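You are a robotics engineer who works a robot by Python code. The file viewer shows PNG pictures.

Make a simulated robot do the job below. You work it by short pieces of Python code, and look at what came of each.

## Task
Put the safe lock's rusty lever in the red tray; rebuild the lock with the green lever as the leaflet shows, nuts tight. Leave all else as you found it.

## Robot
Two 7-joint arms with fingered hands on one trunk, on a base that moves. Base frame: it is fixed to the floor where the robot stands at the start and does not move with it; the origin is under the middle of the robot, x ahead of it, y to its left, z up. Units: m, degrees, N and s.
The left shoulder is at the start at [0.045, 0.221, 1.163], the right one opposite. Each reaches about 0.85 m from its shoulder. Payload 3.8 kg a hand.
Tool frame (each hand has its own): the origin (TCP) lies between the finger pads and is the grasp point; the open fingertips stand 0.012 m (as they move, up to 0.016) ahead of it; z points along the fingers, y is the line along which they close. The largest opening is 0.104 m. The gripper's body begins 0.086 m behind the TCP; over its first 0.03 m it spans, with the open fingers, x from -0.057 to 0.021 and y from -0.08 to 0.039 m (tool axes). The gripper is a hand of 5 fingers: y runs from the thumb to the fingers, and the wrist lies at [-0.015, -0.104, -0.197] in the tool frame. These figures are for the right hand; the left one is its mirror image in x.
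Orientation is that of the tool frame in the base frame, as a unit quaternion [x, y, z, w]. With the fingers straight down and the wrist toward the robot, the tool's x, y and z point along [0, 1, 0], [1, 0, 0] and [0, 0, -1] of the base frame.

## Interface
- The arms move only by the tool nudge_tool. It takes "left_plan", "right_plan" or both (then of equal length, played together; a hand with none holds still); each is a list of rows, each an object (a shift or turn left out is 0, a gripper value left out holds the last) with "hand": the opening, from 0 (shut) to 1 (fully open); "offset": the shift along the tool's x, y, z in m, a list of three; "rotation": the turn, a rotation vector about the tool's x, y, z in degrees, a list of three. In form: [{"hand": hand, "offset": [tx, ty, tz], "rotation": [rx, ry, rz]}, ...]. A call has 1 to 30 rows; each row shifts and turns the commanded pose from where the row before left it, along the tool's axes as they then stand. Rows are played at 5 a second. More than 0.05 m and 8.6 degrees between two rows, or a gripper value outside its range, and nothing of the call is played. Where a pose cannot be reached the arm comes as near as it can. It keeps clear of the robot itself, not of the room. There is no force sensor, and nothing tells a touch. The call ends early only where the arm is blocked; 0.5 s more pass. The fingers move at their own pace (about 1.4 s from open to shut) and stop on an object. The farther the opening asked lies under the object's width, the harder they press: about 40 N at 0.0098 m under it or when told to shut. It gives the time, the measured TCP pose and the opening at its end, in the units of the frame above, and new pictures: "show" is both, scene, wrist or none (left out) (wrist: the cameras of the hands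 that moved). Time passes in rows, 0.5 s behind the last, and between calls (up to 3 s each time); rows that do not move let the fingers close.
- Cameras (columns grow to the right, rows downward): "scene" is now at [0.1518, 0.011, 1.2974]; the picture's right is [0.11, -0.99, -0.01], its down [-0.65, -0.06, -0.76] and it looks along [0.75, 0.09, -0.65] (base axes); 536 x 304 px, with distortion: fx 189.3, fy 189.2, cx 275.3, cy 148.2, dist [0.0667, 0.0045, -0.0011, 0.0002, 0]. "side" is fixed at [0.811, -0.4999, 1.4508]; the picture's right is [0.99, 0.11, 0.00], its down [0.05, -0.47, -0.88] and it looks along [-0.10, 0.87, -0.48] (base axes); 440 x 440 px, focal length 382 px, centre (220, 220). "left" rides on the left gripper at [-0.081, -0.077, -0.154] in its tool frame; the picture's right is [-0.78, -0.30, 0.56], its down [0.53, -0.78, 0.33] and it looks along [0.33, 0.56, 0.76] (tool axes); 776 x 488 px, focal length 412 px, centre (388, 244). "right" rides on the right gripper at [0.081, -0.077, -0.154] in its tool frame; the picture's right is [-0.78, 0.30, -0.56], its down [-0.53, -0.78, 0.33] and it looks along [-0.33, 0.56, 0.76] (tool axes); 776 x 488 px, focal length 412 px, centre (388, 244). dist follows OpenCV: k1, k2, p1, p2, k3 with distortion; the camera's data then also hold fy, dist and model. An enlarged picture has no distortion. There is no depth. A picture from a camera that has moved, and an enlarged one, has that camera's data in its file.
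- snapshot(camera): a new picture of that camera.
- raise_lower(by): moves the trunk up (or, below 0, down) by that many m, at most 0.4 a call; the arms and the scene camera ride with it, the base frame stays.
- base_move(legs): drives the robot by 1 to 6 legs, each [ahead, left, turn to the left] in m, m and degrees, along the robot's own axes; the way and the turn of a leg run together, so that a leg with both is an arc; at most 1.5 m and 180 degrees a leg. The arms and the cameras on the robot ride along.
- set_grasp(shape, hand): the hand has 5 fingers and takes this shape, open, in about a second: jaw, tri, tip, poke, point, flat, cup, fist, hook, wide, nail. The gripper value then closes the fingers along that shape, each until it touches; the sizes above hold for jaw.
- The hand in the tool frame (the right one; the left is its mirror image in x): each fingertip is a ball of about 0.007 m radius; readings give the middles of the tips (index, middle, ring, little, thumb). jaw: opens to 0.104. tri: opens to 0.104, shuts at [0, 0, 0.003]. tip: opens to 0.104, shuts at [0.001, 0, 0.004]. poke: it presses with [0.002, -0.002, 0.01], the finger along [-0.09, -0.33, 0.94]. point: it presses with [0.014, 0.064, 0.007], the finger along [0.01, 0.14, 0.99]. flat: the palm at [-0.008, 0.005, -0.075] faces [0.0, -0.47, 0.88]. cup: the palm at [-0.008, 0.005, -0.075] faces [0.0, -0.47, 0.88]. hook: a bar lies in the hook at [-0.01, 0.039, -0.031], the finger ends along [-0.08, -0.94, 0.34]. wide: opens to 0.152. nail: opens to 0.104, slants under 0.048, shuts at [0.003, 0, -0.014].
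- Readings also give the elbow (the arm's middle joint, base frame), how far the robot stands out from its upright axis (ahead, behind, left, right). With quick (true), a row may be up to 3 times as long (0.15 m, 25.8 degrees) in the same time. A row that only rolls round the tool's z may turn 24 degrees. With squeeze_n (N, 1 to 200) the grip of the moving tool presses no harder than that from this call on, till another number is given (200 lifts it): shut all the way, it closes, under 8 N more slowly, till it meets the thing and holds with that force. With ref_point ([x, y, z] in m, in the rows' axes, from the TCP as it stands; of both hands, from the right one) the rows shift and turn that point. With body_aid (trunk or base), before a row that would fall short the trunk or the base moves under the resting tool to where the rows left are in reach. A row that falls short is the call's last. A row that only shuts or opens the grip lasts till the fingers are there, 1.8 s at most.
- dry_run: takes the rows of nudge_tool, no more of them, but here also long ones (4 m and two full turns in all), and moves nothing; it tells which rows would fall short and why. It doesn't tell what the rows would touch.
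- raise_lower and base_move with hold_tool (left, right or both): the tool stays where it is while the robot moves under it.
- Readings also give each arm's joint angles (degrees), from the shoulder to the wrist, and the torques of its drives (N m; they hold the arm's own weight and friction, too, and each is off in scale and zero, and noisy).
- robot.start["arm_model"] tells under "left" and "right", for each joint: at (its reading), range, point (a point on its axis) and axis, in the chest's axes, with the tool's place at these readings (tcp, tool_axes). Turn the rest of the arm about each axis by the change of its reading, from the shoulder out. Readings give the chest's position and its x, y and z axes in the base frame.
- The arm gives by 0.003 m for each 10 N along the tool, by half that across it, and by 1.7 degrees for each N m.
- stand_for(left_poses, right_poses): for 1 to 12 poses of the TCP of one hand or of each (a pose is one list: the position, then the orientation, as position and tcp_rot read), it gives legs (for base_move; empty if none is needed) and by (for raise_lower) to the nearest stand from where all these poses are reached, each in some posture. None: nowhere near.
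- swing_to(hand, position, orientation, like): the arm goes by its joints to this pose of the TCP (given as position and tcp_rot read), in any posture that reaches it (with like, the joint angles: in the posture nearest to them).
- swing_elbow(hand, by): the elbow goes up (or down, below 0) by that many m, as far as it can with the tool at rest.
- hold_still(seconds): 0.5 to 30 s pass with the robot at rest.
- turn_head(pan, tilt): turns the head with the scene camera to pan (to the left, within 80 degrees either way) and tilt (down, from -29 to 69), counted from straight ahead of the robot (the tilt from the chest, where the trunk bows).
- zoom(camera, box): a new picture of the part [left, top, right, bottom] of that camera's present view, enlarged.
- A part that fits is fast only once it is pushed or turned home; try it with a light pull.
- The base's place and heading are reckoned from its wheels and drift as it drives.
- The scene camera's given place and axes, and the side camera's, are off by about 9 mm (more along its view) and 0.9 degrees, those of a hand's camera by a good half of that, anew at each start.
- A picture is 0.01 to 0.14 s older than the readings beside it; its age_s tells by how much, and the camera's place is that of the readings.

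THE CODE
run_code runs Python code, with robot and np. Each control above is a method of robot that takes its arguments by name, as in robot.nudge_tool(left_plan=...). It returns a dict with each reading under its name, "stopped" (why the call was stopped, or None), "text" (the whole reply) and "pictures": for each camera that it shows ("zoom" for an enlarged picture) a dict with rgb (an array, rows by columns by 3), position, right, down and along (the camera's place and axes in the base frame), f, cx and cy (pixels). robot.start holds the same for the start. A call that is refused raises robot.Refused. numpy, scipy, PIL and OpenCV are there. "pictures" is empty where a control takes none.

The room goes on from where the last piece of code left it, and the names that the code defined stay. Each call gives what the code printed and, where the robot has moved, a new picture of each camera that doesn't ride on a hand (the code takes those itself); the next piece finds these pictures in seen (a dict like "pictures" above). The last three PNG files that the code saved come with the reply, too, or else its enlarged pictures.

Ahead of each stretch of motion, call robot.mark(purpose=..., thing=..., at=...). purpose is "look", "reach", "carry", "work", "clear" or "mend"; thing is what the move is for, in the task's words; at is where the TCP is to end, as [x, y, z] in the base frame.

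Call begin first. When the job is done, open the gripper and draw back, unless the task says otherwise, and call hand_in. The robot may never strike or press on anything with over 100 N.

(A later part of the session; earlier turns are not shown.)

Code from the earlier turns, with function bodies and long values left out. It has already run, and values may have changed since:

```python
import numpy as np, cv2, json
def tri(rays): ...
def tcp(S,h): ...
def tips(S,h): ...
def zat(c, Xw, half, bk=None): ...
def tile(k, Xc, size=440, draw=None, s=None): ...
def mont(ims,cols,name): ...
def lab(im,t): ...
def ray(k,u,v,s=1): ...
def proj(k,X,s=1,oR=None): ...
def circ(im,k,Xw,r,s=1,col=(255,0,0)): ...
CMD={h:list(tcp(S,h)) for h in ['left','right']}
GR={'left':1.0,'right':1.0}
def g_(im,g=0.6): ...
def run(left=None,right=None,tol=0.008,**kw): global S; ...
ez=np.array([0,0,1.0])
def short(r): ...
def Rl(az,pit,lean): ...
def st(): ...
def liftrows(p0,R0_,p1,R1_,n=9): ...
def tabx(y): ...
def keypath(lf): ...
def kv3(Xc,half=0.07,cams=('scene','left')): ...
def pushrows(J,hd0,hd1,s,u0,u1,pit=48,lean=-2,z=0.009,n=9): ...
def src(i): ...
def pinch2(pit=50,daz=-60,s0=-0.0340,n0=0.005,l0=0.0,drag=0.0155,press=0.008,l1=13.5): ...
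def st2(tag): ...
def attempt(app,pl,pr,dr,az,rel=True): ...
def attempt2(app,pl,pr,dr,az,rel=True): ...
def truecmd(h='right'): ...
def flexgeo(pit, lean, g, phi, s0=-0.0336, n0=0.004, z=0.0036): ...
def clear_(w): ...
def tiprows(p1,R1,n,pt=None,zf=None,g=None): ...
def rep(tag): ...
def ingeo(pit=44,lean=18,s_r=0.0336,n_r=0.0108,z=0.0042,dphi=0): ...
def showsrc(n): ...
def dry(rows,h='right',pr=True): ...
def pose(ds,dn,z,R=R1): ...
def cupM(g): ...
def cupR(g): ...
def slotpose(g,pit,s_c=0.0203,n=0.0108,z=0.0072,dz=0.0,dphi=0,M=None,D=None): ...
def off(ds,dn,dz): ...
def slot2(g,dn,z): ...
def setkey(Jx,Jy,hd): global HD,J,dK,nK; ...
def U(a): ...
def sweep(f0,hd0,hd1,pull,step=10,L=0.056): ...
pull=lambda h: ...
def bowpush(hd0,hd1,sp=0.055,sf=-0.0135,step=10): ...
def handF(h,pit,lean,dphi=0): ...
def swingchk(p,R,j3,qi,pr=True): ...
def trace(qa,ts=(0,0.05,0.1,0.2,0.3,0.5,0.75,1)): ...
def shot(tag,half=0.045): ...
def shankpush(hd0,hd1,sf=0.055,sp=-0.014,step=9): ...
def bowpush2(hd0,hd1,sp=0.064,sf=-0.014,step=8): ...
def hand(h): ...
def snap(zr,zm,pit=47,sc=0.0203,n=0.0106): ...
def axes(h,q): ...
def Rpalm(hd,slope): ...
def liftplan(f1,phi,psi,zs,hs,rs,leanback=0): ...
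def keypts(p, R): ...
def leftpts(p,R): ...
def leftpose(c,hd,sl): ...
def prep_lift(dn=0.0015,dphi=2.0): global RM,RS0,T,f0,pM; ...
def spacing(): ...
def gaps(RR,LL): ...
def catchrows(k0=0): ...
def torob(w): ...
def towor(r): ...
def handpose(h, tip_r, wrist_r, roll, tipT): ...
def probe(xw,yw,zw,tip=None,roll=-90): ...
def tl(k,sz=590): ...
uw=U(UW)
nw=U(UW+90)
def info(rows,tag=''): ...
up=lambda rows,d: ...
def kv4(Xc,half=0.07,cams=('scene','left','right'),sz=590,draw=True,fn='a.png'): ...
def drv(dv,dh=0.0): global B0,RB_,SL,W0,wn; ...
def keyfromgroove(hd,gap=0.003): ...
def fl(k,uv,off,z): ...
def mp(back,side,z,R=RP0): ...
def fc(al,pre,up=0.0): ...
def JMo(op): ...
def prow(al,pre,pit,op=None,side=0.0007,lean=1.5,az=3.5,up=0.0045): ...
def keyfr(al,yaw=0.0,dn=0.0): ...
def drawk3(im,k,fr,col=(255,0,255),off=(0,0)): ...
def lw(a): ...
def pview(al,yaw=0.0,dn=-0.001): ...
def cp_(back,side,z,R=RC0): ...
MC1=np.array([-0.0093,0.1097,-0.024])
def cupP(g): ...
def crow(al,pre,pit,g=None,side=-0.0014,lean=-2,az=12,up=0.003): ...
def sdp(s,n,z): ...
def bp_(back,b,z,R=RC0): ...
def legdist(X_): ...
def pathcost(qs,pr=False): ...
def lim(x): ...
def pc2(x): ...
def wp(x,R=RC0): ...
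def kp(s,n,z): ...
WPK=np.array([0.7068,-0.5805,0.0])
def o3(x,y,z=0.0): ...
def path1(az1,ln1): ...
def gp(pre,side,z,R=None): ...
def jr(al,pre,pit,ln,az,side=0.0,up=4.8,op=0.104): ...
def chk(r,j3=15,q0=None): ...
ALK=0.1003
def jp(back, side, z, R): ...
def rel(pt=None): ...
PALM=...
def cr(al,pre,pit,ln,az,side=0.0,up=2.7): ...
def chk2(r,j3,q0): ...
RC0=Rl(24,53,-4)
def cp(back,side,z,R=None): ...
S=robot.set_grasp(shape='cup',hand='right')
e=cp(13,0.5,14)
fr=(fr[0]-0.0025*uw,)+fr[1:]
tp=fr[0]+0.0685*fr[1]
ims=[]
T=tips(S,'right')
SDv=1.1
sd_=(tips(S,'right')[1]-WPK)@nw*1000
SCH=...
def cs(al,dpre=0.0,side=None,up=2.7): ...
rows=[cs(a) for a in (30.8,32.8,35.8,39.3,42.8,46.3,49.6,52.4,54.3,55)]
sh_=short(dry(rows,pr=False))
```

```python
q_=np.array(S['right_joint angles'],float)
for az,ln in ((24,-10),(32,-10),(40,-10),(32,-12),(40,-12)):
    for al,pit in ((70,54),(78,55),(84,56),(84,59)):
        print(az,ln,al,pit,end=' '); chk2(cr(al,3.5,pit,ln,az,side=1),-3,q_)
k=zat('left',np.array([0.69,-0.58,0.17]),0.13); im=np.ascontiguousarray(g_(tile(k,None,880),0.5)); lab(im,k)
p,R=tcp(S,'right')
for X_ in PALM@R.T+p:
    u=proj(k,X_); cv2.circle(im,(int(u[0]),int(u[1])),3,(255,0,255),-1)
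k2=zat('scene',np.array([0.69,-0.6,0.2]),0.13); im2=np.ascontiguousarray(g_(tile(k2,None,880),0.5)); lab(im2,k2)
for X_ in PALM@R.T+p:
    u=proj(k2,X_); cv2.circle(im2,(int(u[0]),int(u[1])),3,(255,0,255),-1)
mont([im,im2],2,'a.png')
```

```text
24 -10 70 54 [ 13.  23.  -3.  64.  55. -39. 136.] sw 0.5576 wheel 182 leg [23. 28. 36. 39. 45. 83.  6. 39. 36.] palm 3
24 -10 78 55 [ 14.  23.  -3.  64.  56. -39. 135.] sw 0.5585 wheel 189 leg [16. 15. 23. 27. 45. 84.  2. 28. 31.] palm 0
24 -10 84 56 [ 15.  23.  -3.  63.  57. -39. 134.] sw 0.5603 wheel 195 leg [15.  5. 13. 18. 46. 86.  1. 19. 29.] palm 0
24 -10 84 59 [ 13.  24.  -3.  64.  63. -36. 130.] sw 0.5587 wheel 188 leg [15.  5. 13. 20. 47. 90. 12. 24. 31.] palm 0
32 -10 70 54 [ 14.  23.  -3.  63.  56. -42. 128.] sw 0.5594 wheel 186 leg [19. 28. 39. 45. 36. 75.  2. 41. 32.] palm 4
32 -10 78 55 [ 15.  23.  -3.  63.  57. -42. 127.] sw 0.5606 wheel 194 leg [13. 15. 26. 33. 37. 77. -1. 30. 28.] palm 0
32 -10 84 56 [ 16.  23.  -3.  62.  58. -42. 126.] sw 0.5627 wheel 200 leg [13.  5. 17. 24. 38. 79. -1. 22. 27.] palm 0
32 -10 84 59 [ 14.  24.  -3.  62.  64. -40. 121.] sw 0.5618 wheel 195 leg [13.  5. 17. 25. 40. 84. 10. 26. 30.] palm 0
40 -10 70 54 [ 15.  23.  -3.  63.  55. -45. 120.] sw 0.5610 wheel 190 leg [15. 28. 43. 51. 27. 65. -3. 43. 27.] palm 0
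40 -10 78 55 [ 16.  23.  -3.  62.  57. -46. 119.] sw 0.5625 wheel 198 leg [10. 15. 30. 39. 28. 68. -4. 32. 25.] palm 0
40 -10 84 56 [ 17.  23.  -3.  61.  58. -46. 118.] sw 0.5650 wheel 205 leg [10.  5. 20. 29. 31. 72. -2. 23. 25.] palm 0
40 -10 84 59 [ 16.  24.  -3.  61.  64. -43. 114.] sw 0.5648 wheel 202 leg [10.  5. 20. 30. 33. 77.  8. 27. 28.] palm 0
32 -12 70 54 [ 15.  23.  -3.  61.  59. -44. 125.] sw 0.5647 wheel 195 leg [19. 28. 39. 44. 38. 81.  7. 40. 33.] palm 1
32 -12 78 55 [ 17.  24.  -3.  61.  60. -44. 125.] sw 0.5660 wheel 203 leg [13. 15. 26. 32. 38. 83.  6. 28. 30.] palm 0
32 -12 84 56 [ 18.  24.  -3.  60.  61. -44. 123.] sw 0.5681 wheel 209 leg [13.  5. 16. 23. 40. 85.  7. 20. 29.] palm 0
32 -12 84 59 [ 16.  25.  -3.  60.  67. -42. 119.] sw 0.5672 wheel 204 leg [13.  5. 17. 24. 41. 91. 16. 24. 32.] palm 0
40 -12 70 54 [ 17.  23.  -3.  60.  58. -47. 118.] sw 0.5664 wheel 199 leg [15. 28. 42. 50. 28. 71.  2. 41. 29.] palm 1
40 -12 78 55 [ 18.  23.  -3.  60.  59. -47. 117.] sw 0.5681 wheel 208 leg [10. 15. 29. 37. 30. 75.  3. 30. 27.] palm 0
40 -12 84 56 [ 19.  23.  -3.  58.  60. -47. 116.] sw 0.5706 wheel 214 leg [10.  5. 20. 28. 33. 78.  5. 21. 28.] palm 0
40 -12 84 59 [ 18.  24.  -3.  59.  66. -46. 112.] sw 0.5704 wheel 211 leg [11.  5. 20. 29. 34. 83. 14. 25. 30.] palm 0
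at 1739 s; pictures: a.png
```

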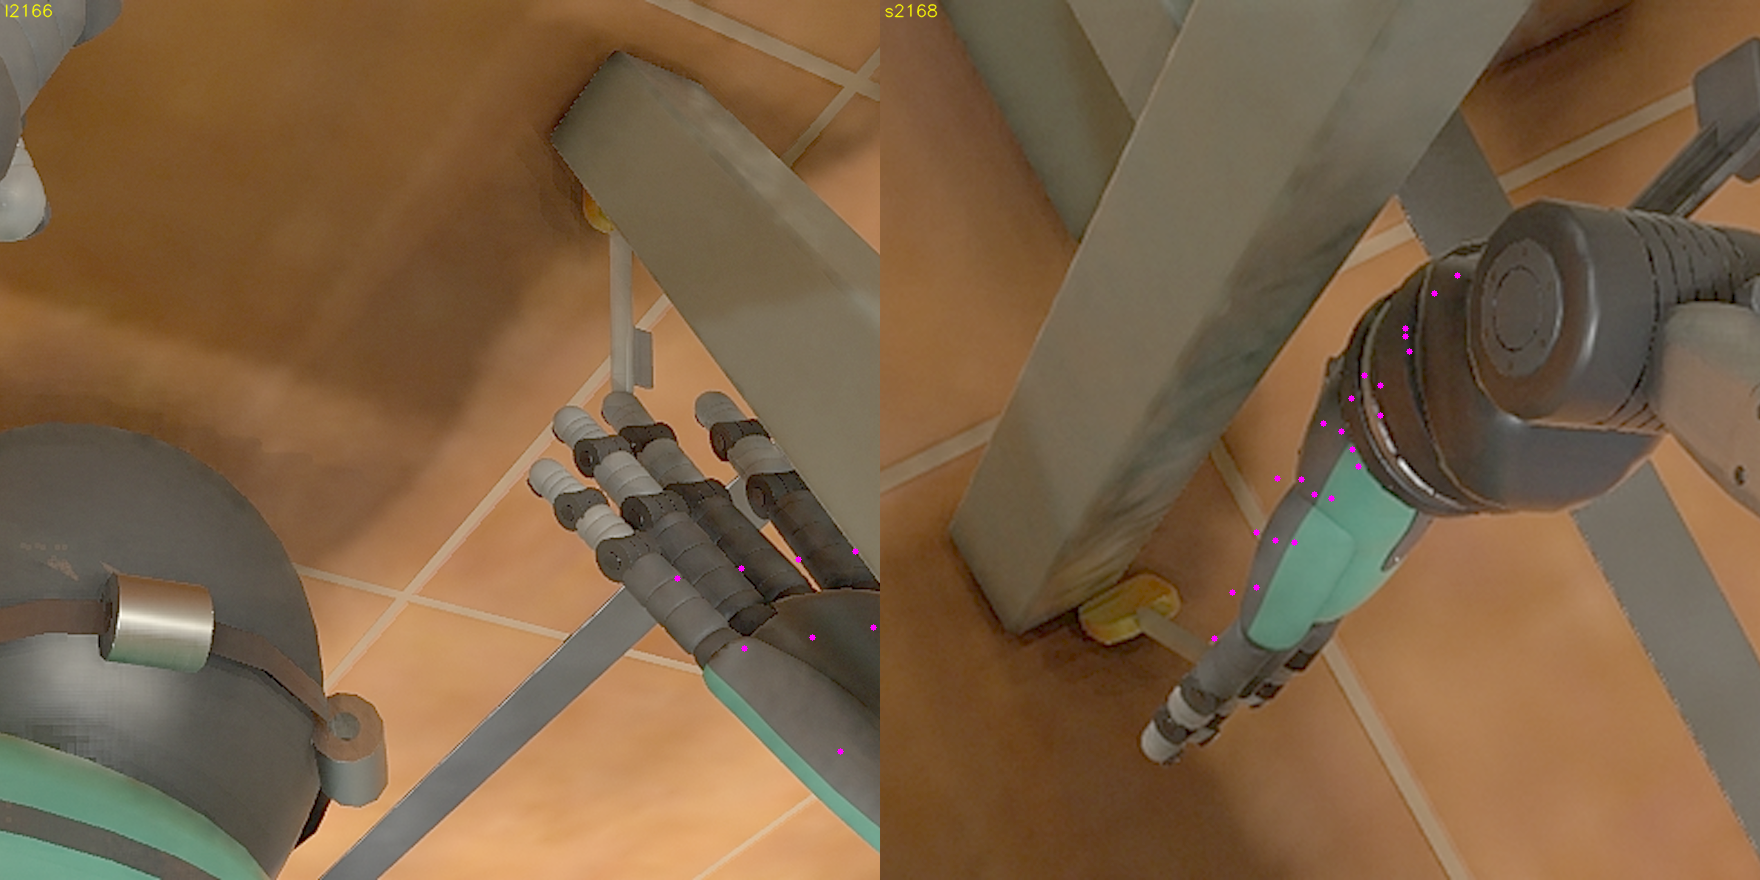

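```python
SCH=np.array([(55,4.47,53.83,-8.5),(60,4.0,54.3,-9),(70,3.3,57,-9.5),(76,3.1,60,-9.5),(81,3.1,63,-9.5),(84,3.1,65,-9.5)])
rows=[cs(a,side=1.3) for a in (55.7,57.5,60,62.7,65.4,67.7,69.3,70)]
sh_=short(dry(rows,pr=False)); assert sh_=='OK',sh_
robot.mark(purpose='mend',thing='key',at=[float(a) for a in rows[-1][0]])
run(right=rows,tol=0.012); st2('p70'); rel(MC1); pview(72.5,0,0)
```

```text
right t=1741.2 cmd=[ 0.7544 -0.5691  0.1698] err_mm=[ 0.8 -1.8  2.5] err_deg=[-0.24  0.93  0.07] w=0.0602 q=[10.3, 23.7, -2.3, 66.4, 57.8, -37.5, 134.1] tq=[1.41, 6.32, 4.04, 4.14, 0.11, 0.63, 0.02] stopped=None
p70 tool mid [-0.0094, 0.1056, -0.0193] ring [-0.0378, 0.1003, -0.0254] sp 29.5 | mid (3.6, -1.2, 98.2) ring (14.9, -25.5, 110.6) | lean -9.7 pitch 56.0
tip: back 29.1 side 1.2 z 98.2 err(u,n,z) [ 5.3 -0.1  4.7] F [-1.4  0.   5.3]
tips [[0.0197, 0.098, -0.0265], [-0.0094, 0.1056, -0.0193], [-0.0378, 0.1003, -0.0254], [-0.0639, 0.0762, -0.0377], [0.0543, 0.0401, -0.0337]] 
middle rel. end: axial 6.1 bit-side -1.2 up 5.0 F [-1.4  0.   5.4] ['s2170', 'l2172', 'r2174']
at 1741 s; pictures: scene, side, a.png
```

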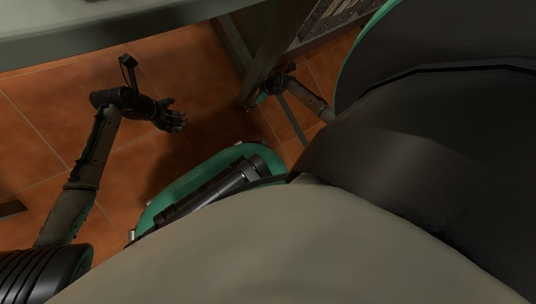

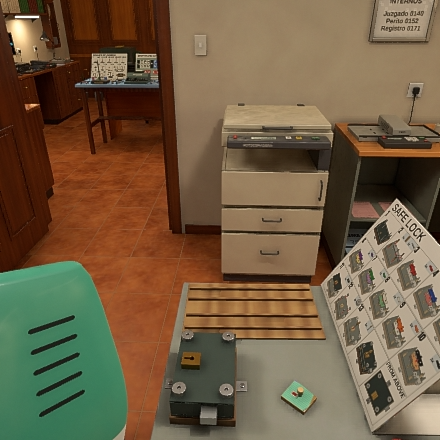

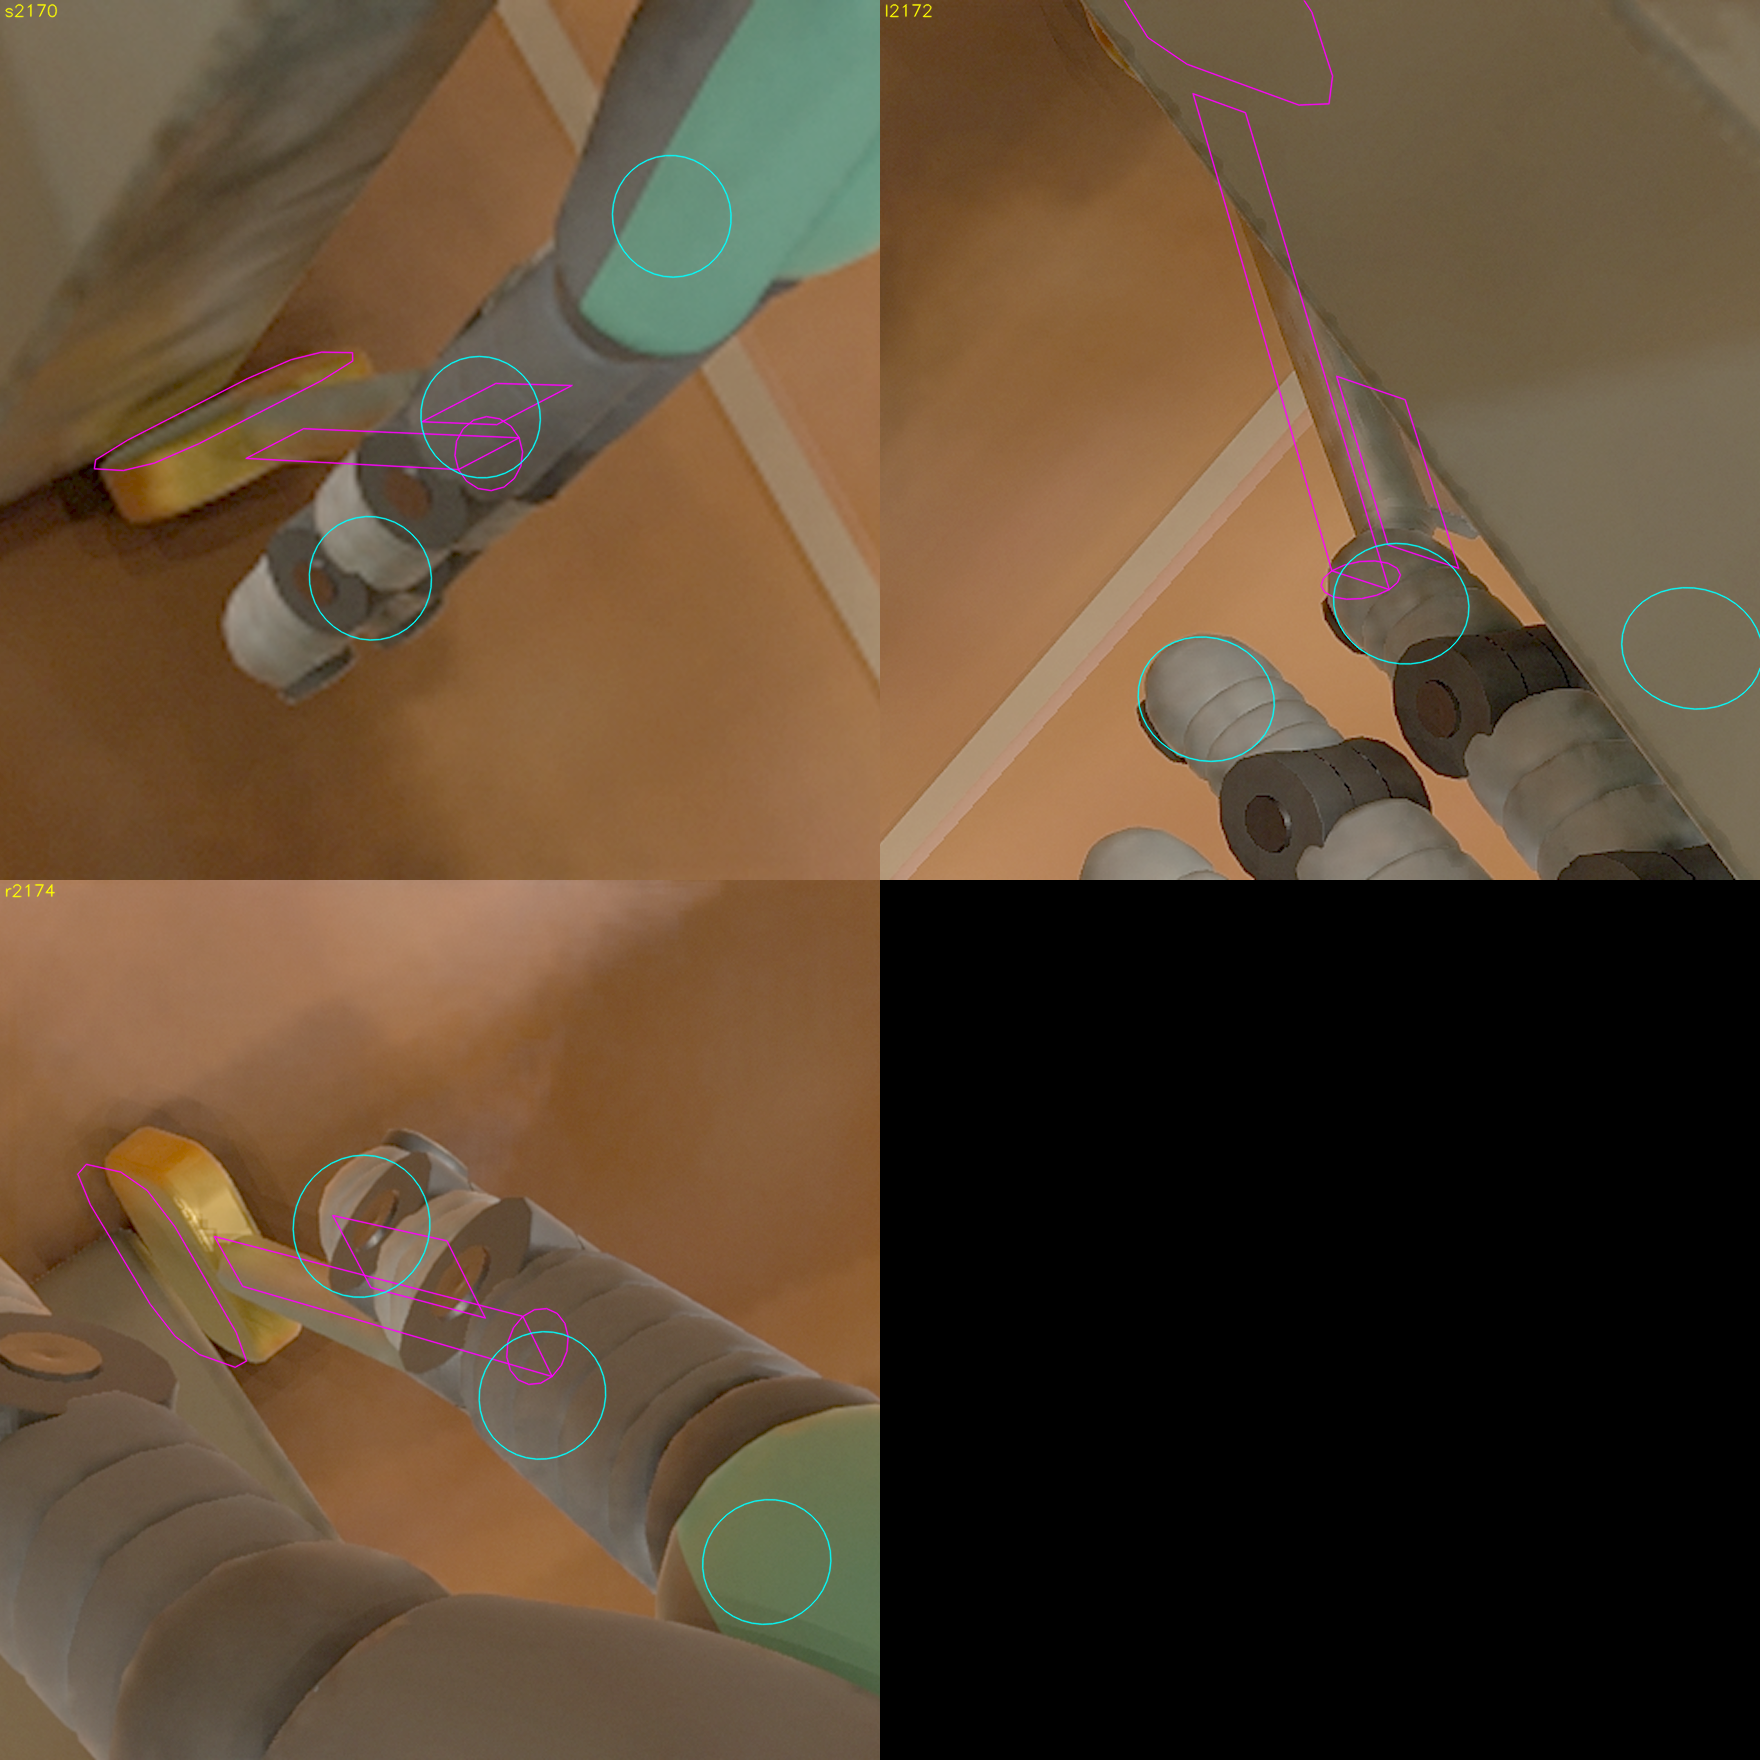

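```python
SCH=np.array([(70,3.3,57,-9.5),(76,2.9,60,-9.5),(81,2.7,63,-9.5),(84,2.7,65,-9.5)])
rows=[cs(a,side=1.1) for a in (70.5,71.8,73.5,75.2,76.7,77.6,78)]
sh_=short(dry(rows,pr=False)); assert sh_=='OK',sh_
robot.mark(purpose='mend',thing='key',at=[float(a) for a in rows[-1][0]])
run(right=rows,tol=0.012); st2('p78'); rel(MC1); pview(85,0,0)
```

```text
right t=1742.7 cmd=[ 0.7621 -0.5718  0.1786] err_mm=[ 0.2 -0.2 -1. ] err_deg=[-0.14  0.37 -0.  ] w=0.0602 q=[9.3, 23.1, -0.5, 66.1, 64.7, -34.5, 126.6] tq=[1.22, 5.94, 4.65, 4.54, 0.32, 0.24, 0.07] stopped=None
p78 tool mid [-0.0094, 0.1093, -0.0228] ring [-0.0378, 0.1003, -0.0254] sp 29.9 | mid (-4.7, -1.3, 96.0) ring (2.6, -26.9, 109.7) | lean -9.5 pitch 60.8
tip: back 20.8 side 1.3 z 96.0 err(u,n,z) [ 0.7  0.2 -0.7] F [-0.3 -0.4  1.3]
tips [[0.0197, 0.098, -0.0265], [-0.0094, 0.1093, -0.0228], [-0.0378, 0.1003, -0.0254], [-0.0639, 0.0762, -0.0377], [0.0543, 0.0401, -0.0337]] 
middle rel. end: axial 2.8 bit-side -1.3 up -8.4 F [-0.3 -0.4  1.3] ['s2176', 'l2178', 'r2180']
at 1743 s; pictures: scene, side, a.png
```

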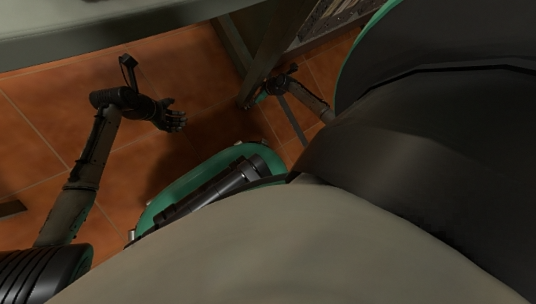

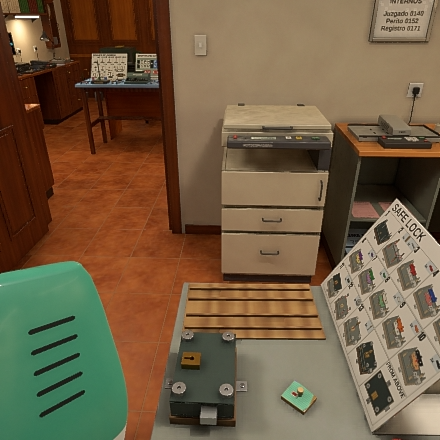

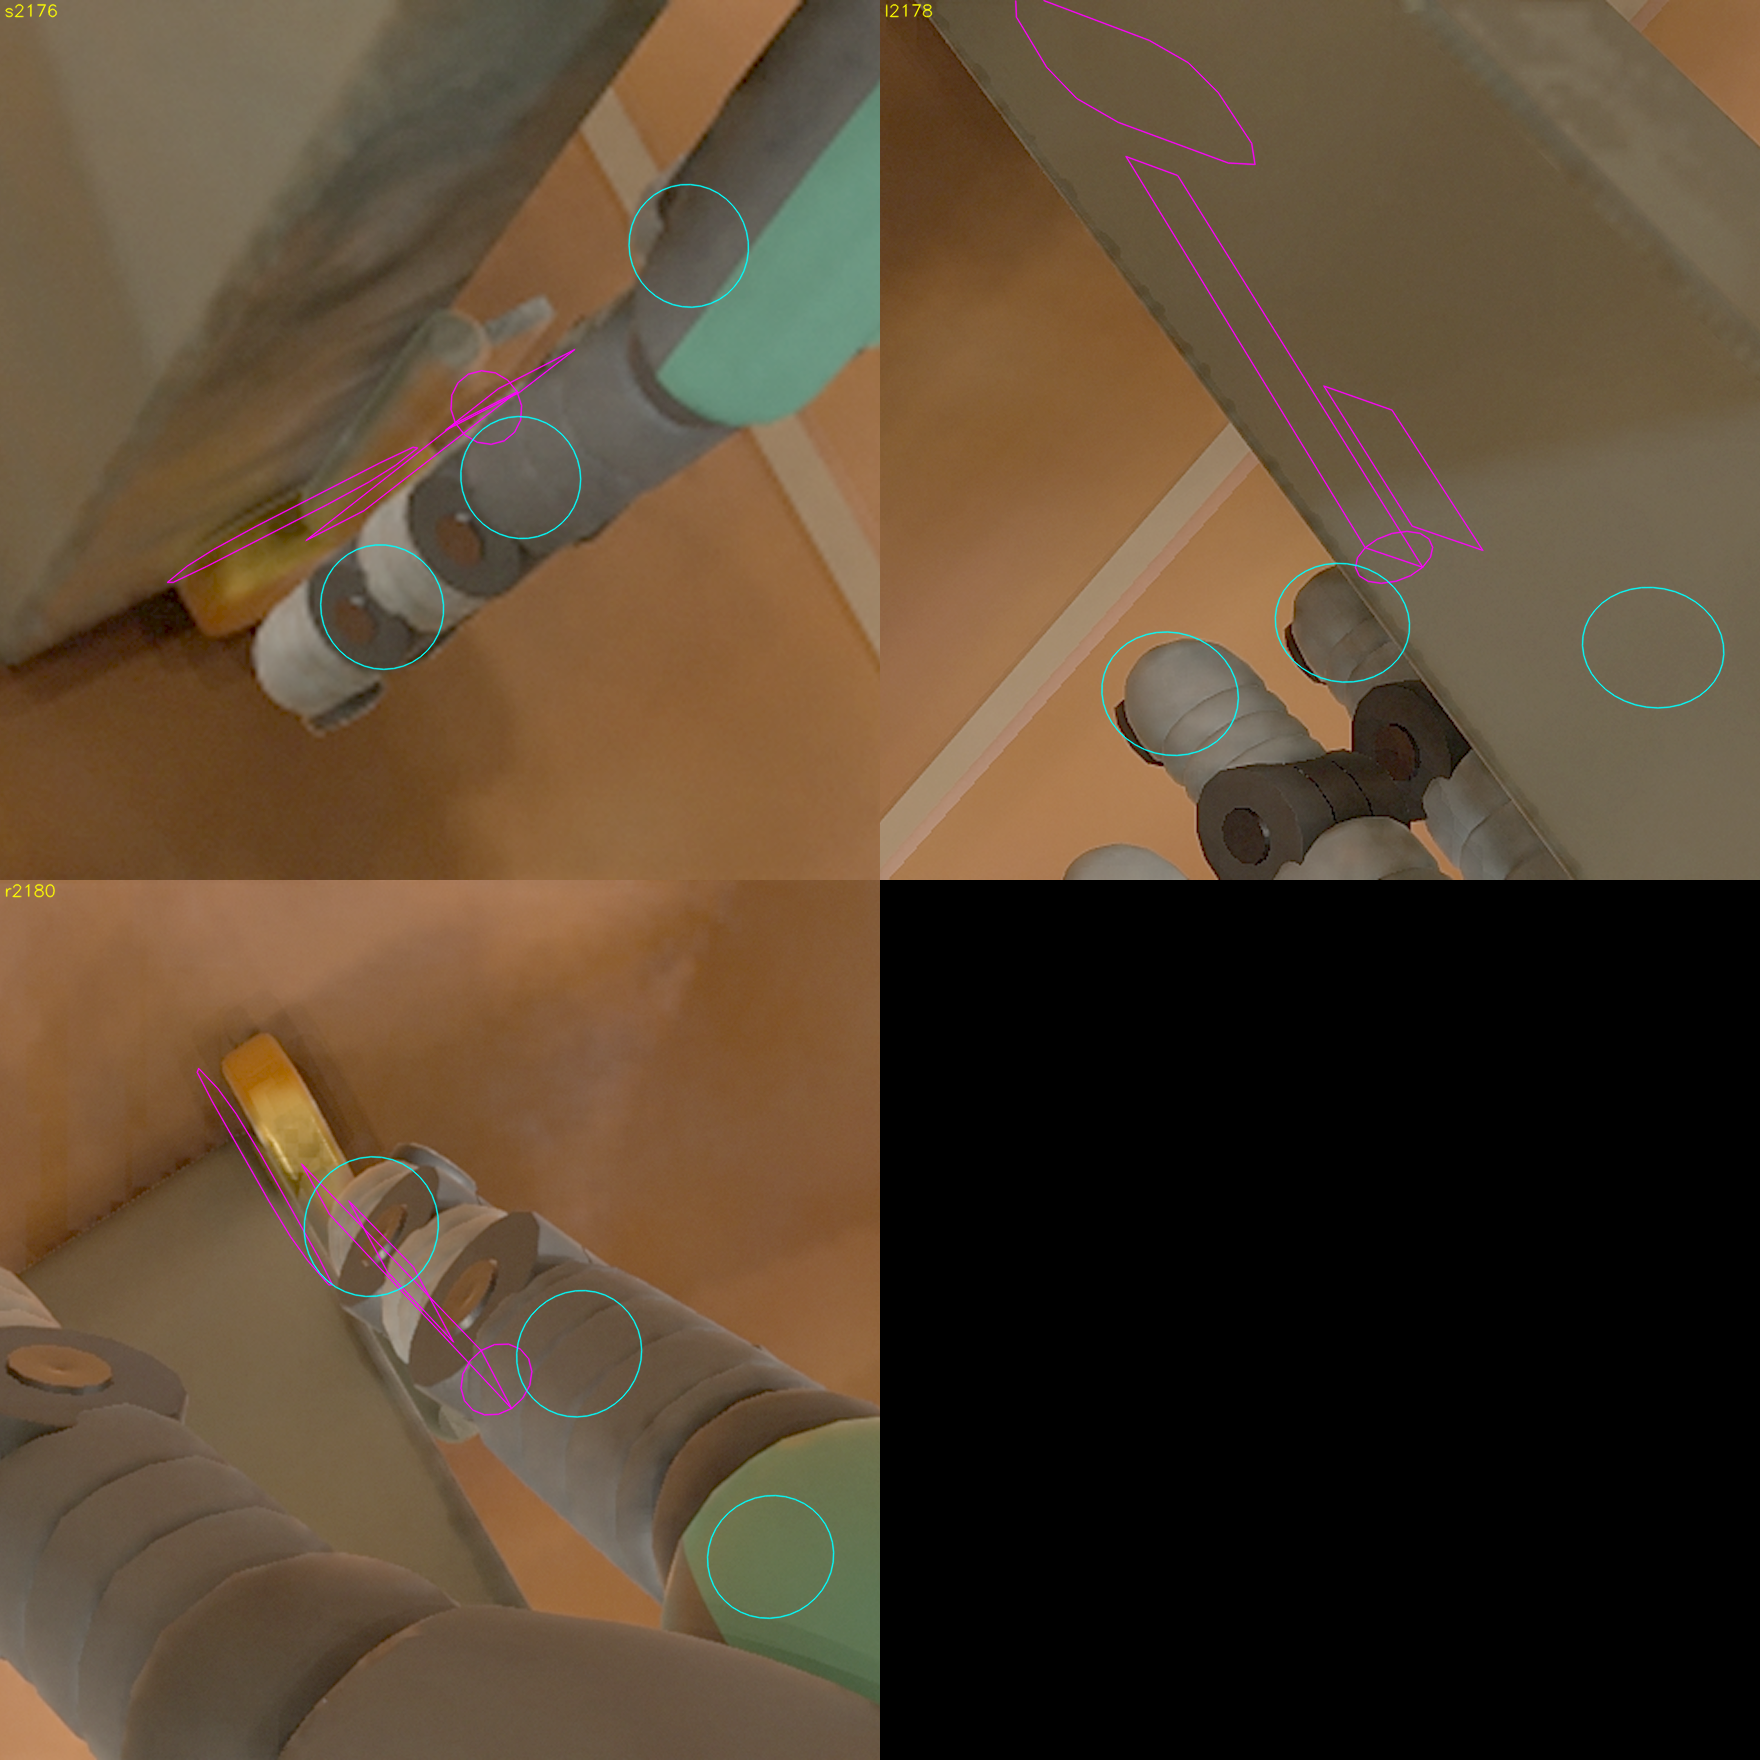

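```python
p0,R0_=CMD['right']
RH=Rl(8,55,-6); pH=np.array([0.645,-0.595,0.128])
rows=[(p0-0.003*uw,R0_,None),(p0-0.012*uw+0.001*ez,R0_,None),(p0-0.028*uw+0.001*ez,R0_,None)]
sv=CMD['right']; CMD['right']=[rows[-1][0],R0_]; rows+=tiprows(pH,RH,5,pt=MC1); CMD['right']=sv
q_=np.array(S['right_joint angles'],float)
for r in rows[2:]: q_=chk2(r,0,q_)
sh_=short(dry(rows,pr=False)); assert sh_=='OK',sh_
robot.mark(purpose='mend',thing='key',at=[0.70,-0.59,0.075])
run(right=rows)
S=robot.set_grasp(shape='jaw',hand='right'); GR['right']=1.0; print(S['stopped']); CMD['right']=list(truecmd())
RK=Rl(-4,48,-8); pK=np.array([0.655,-0.594,0.115])
rows=[(r[0],r[1],g) for r,g in zip(tiprows(pK,RK,5,pt=np.zeros(3)),(0.8,0.6,0.42,0.28,0.22))]
q_=np.array(S['right_joint angles'],float)
for r in rows[::2]: q_=chk(r,0,q_)
sh_=short(dry(rows,pr=False)); assert sh_=='OK',sh_
run(right=rows); st2('hov'); print(S['right_fingertips'])
fr=keyfr(90,0,0); ims=[]; T=tips(S,'right'); ks=[]
for c,Xc,hf in (('scene',[0.69,-0.585,0.08],0.06),('right',[0.69,-0.585,0.07],0.06),('left',[0.65,-0.594,0.14],0.08)):
    kk=zat(c,np.array(Xc),hf); im=np.ascontiguousarray(g_(tile(kk,None,880),0.5)); lab(im,kk); drawk3(im,kk,fr); ks.append(kk)
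    for i in (0,1,2,4): circ(im,kk,T[i],0.007,1,(0,255,255))
    ims.append(im)
mont(ims,2,'a.png'); print(ks)
```

```text
[  5.  23.   0.  69.  67. -33. 124.] sw 0.5462 wheel 152 leg [36. 43. 52. 58. 48. 94. 49. 66. 57.] palm 38
[  4.  22.   0.  68.  66. -30. 126.] sw 0.5475 wheel 138 leg [52. 59. 67. 72. 52. 98. 60. 80. 70.] palm 51
[  2.  21.   0.  67.  64. -28. 130.] sw 0.5500 wheel 120 leg [ 73.  80.  86.  89.  65. 106.  75.  98.  89.] palm 68
[  1.  19.   0.  66.  62. -25. 133.] sw 0.5540 wheel 102 leg [ 97. 102. 106. 107.  83. 119.  91. 117. 110.] palm 87
[  1.  18.   0.  64.  60. -22. 136.] sw 0.5586 wheel 85 leg [119. 123. 125. 124. 103. 132. 107. 134. 130.] palm 105
[  0.  17.   0.  62.  58. -20. 138.] sw 0.5629 wheel 72 leg [136. 139. 140. 138. 119. 145. 120. 148. 146.] palm 119
right t=1744.8 cmd=[ 0.645 -0.595  0.128] err_mm=[ 1.   0.5 -0.3] err_deg=[ 0.02 -0.11 -0.02] w=0.0602 q=[0.3, 14.2, 4.5, 62.2, 57.3, -22.2, 134.1] tq=[-1.4, 5.12, 3.94, 3.2, -0.06, 0.33, 0.1] stopped=None
None
[  1.  17.   0.  62.  55. -21. 143.] e0.00 sw 0.5632 wheel 75 leg thumb [17. 42. 80.] cam 142
[  3.  16.   0.  61.  48. -24. 155.] e0.00 sw 0.5645 wheel 83 leg thumb [13. 36. 72.] cam 137
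[  5.  16.   0.  60.  43. -26. 163.] e0.00 sw 0.5665 wheel 90 leg thumb [12. 31. 65.] cam 132
right t=1747.2 cmd=[ 0.655 -0.594  0.115] err_mm=[-0.2 -1.   0.8] err_deg=[ 0.17 -0.04 -0.19] w=0.0247 q=[4.9, 10.2, 9.3, 61.0, 41.2, -30.3, 154.9] tq=[-0.28, 4.88, 2.93, 3.82, -0.08, 0.12, 0.05] stopped=None
hov tool mid [-0.0112, 0.019, 0.0043] ring [-0.0277, 0.0193, 0.0002] sp 17.0 | mid (34.9, -3.4, 100.6) ring (36.0, -19.6, 105.4) | lean -8.2 pitch 48.0
[[0.006, 0.0194, 0.004], [-0.0112, 0.019, 0.0043], [-0.0277, 0.0193, 0.0002], [-0.0434, 0.0213, -0.0116], [-0.0003, -0.022, 0.0034]]
['s2182', 'r2184', 'l2186']
at 1747 s; pictures: scene, side, a.png
```

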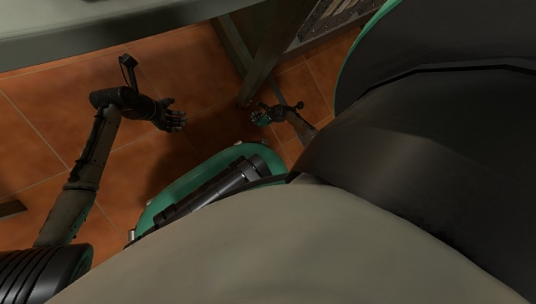

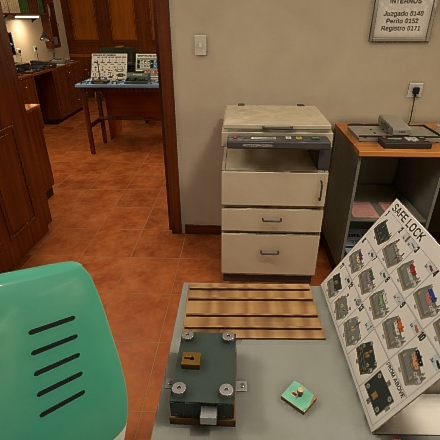

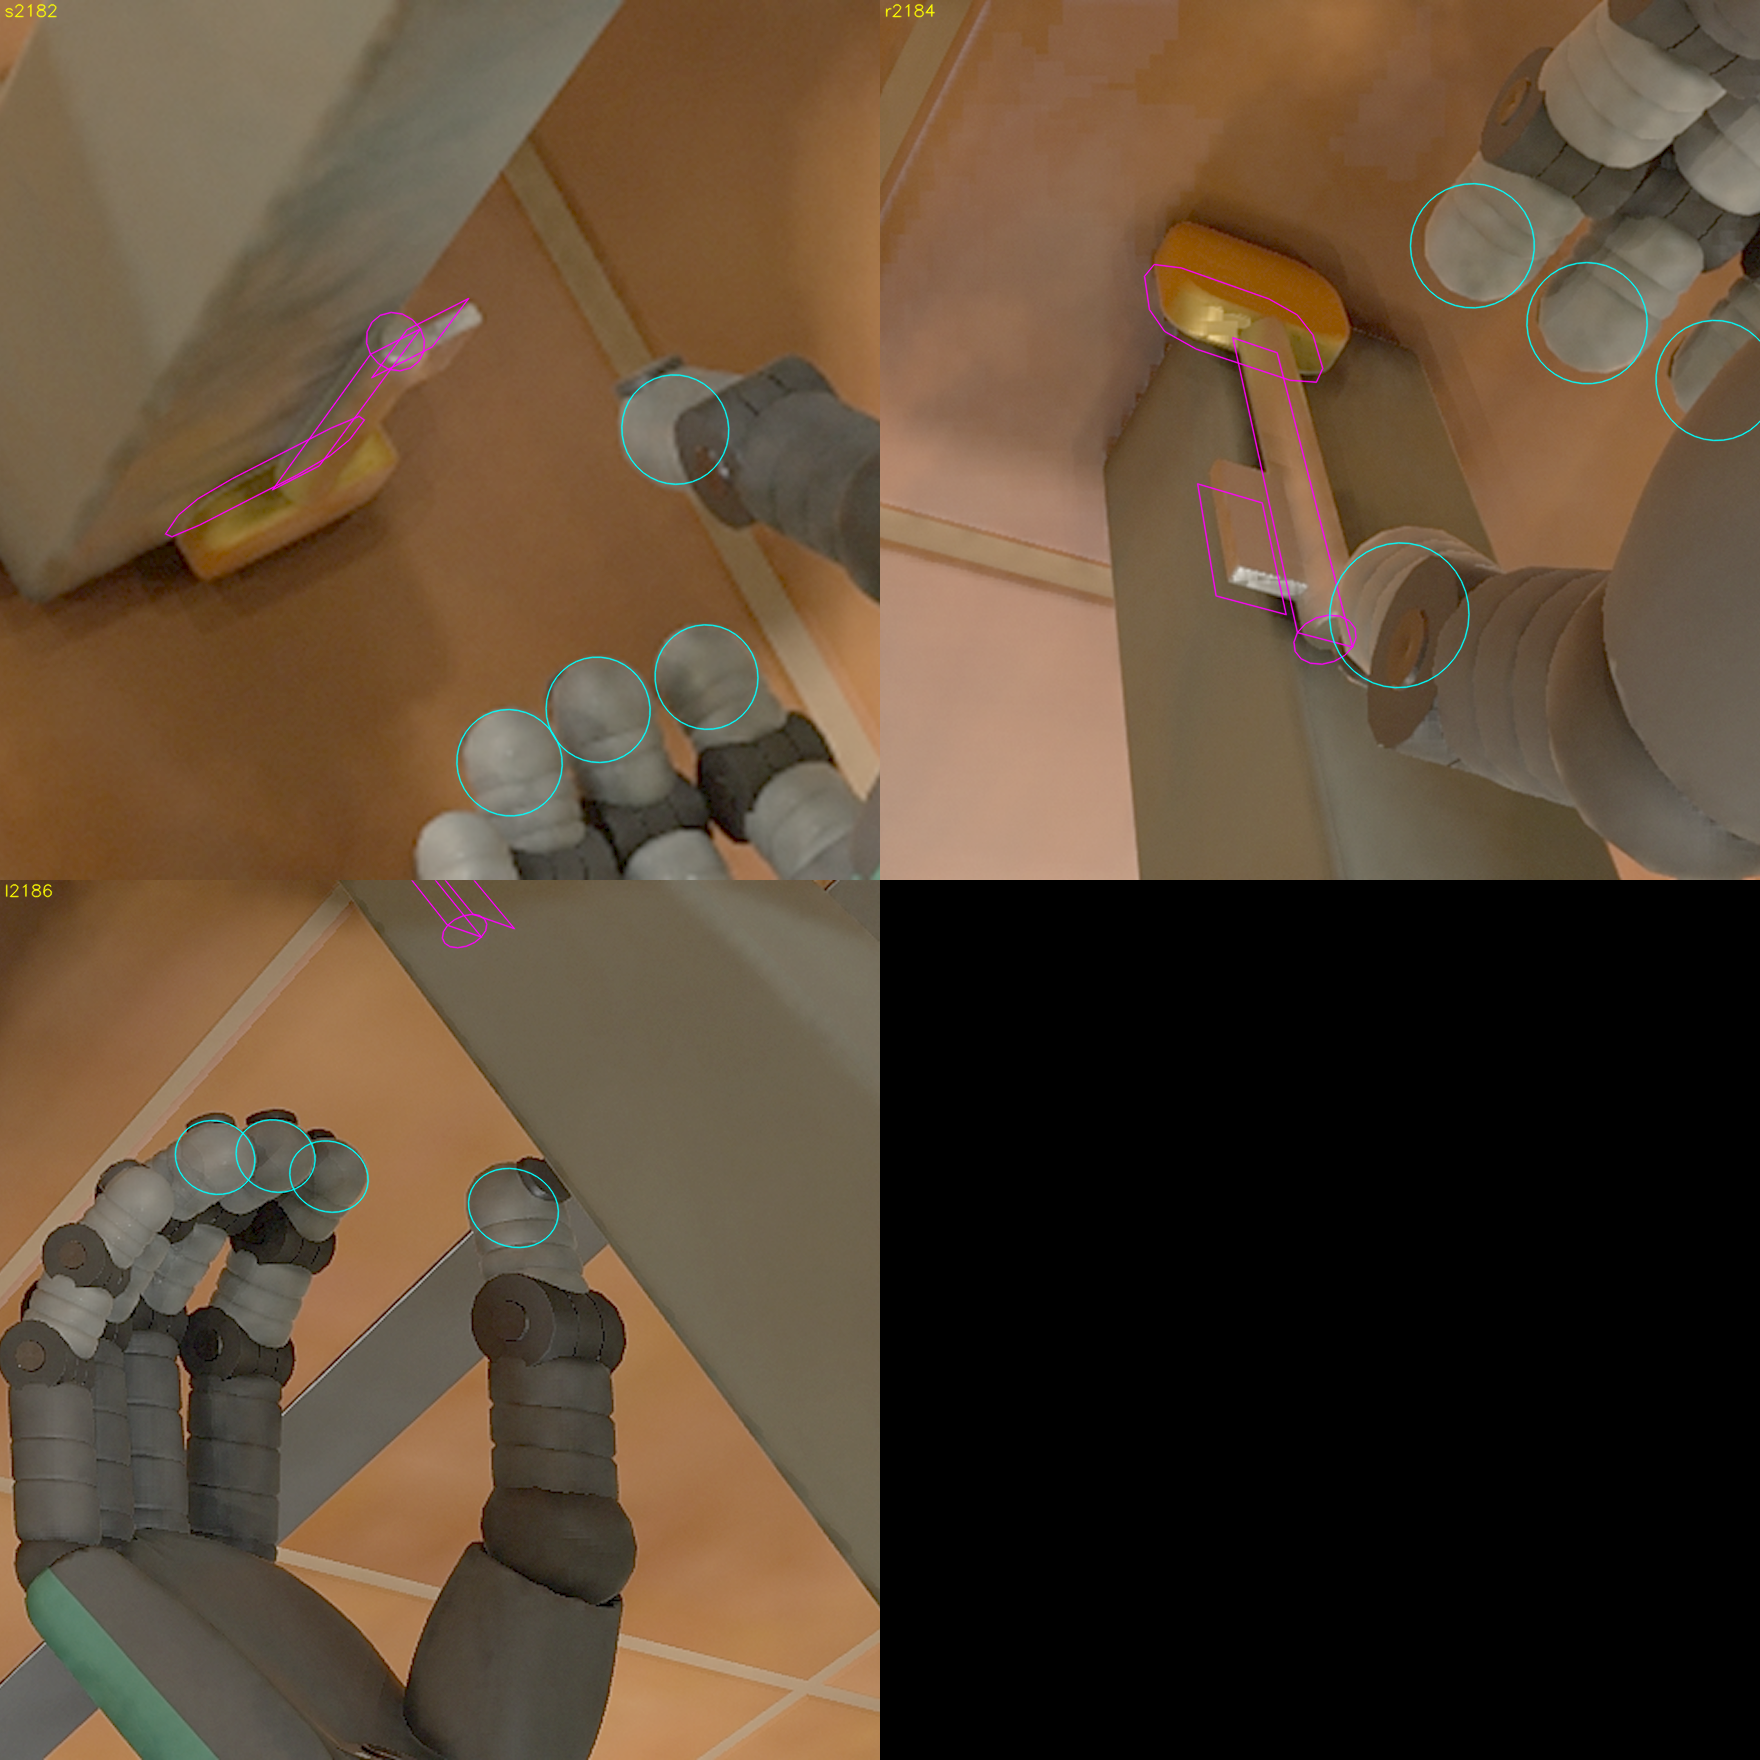

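```python
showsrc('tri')
p,R=tcp(S,'right'); ims=[]; ks=[]
for c in ('scene','left'):
    kk=zat(c,p+R@np.array([0,-0.01,-0.035]),0.06); im=np.ascontiguousarray(g_(tile(kk,None,880),0.45)); lab(im,kk); ks.append(kk)
    for x in range(0,880,100):
        for y in range(0,880,100): cv2.circle(im,(x,y),2,(0,255,0),-1)
    for i in (0,1,4): circ(im,kk,T[i],0.007,1,(0,255,255))
    ims.append(im)
mont(ims,2,'a.png'); print(ks)
```

```text
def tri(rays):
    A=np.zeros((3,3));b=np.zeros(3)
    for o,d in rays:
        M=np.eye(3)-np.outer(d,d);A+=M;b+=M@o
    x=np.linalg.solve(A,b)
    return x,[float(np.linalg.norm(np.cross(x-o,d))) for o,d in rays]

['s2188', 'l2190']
at 1747 s; pictures: a.png
```

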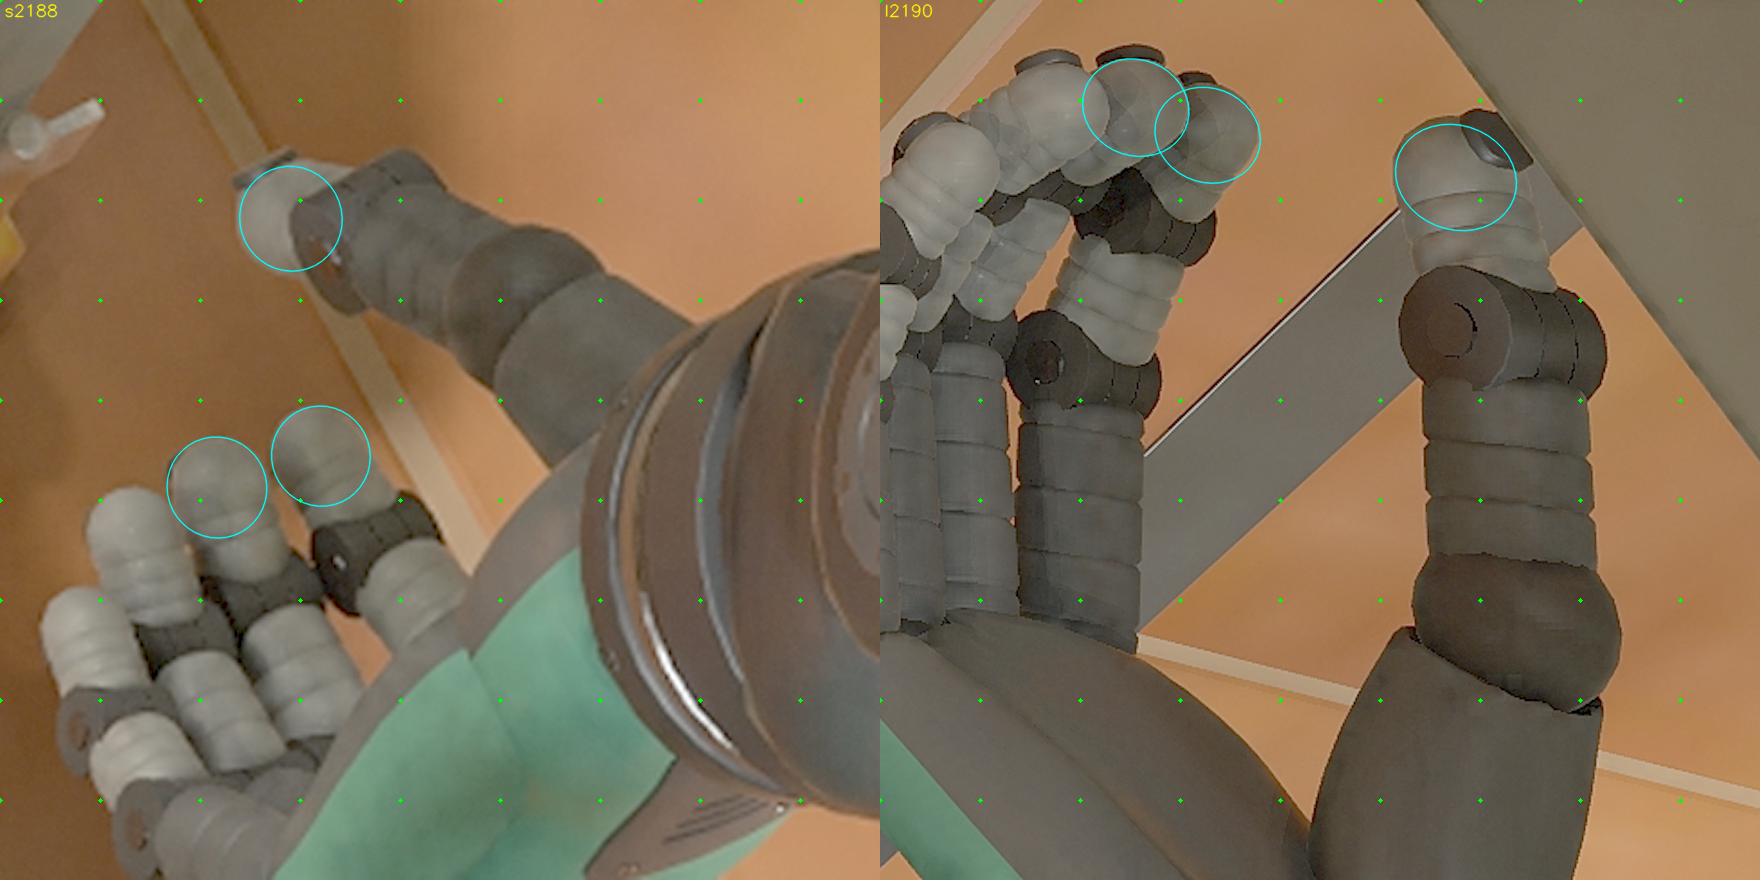

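```python
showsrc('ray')
p,R=tcp(S,'right')
def t2(us,ul):
    x,e=tri([ray('s2188',*us),ray('l2190',*ul)]); return np.round(R.T@(x-p)*1000,1),np.round(np.array(e)*1000,1)
try:
    print('tip',t2((290,220),(582,172)))
    print('IP cap',t2((328,252),(571,330)))
    print('IP',t2((368,232),(623,336)))
    print('MCP',t2((535,310),(636,625)))
    print('nail',t2((262,168),(620,140)))
    print('index DIP',t2((376,553),(265,218)))
    print('index tip',t2((322,456),(327,132)))
except Exception as e: print(e)
```

```text
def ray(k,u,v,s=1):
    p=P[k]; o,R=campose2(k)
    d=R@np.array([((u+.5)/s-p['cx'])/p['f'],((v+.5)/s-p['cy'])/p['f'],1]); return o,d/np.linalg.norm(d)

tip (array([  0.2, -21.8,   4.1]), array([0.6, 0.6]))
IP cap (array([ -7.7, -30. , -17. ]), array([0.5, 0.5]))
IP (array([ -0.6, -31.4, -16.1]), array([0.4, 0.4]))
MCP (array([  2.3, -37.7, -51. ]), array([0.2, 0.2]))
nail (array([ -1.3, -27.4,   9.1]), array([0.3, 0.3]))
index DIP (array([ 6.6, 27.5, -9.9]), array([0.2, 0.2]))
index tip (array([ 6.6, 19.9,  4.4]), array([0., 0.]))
at 1747 s; pictures: none, as the robot has not moved
```

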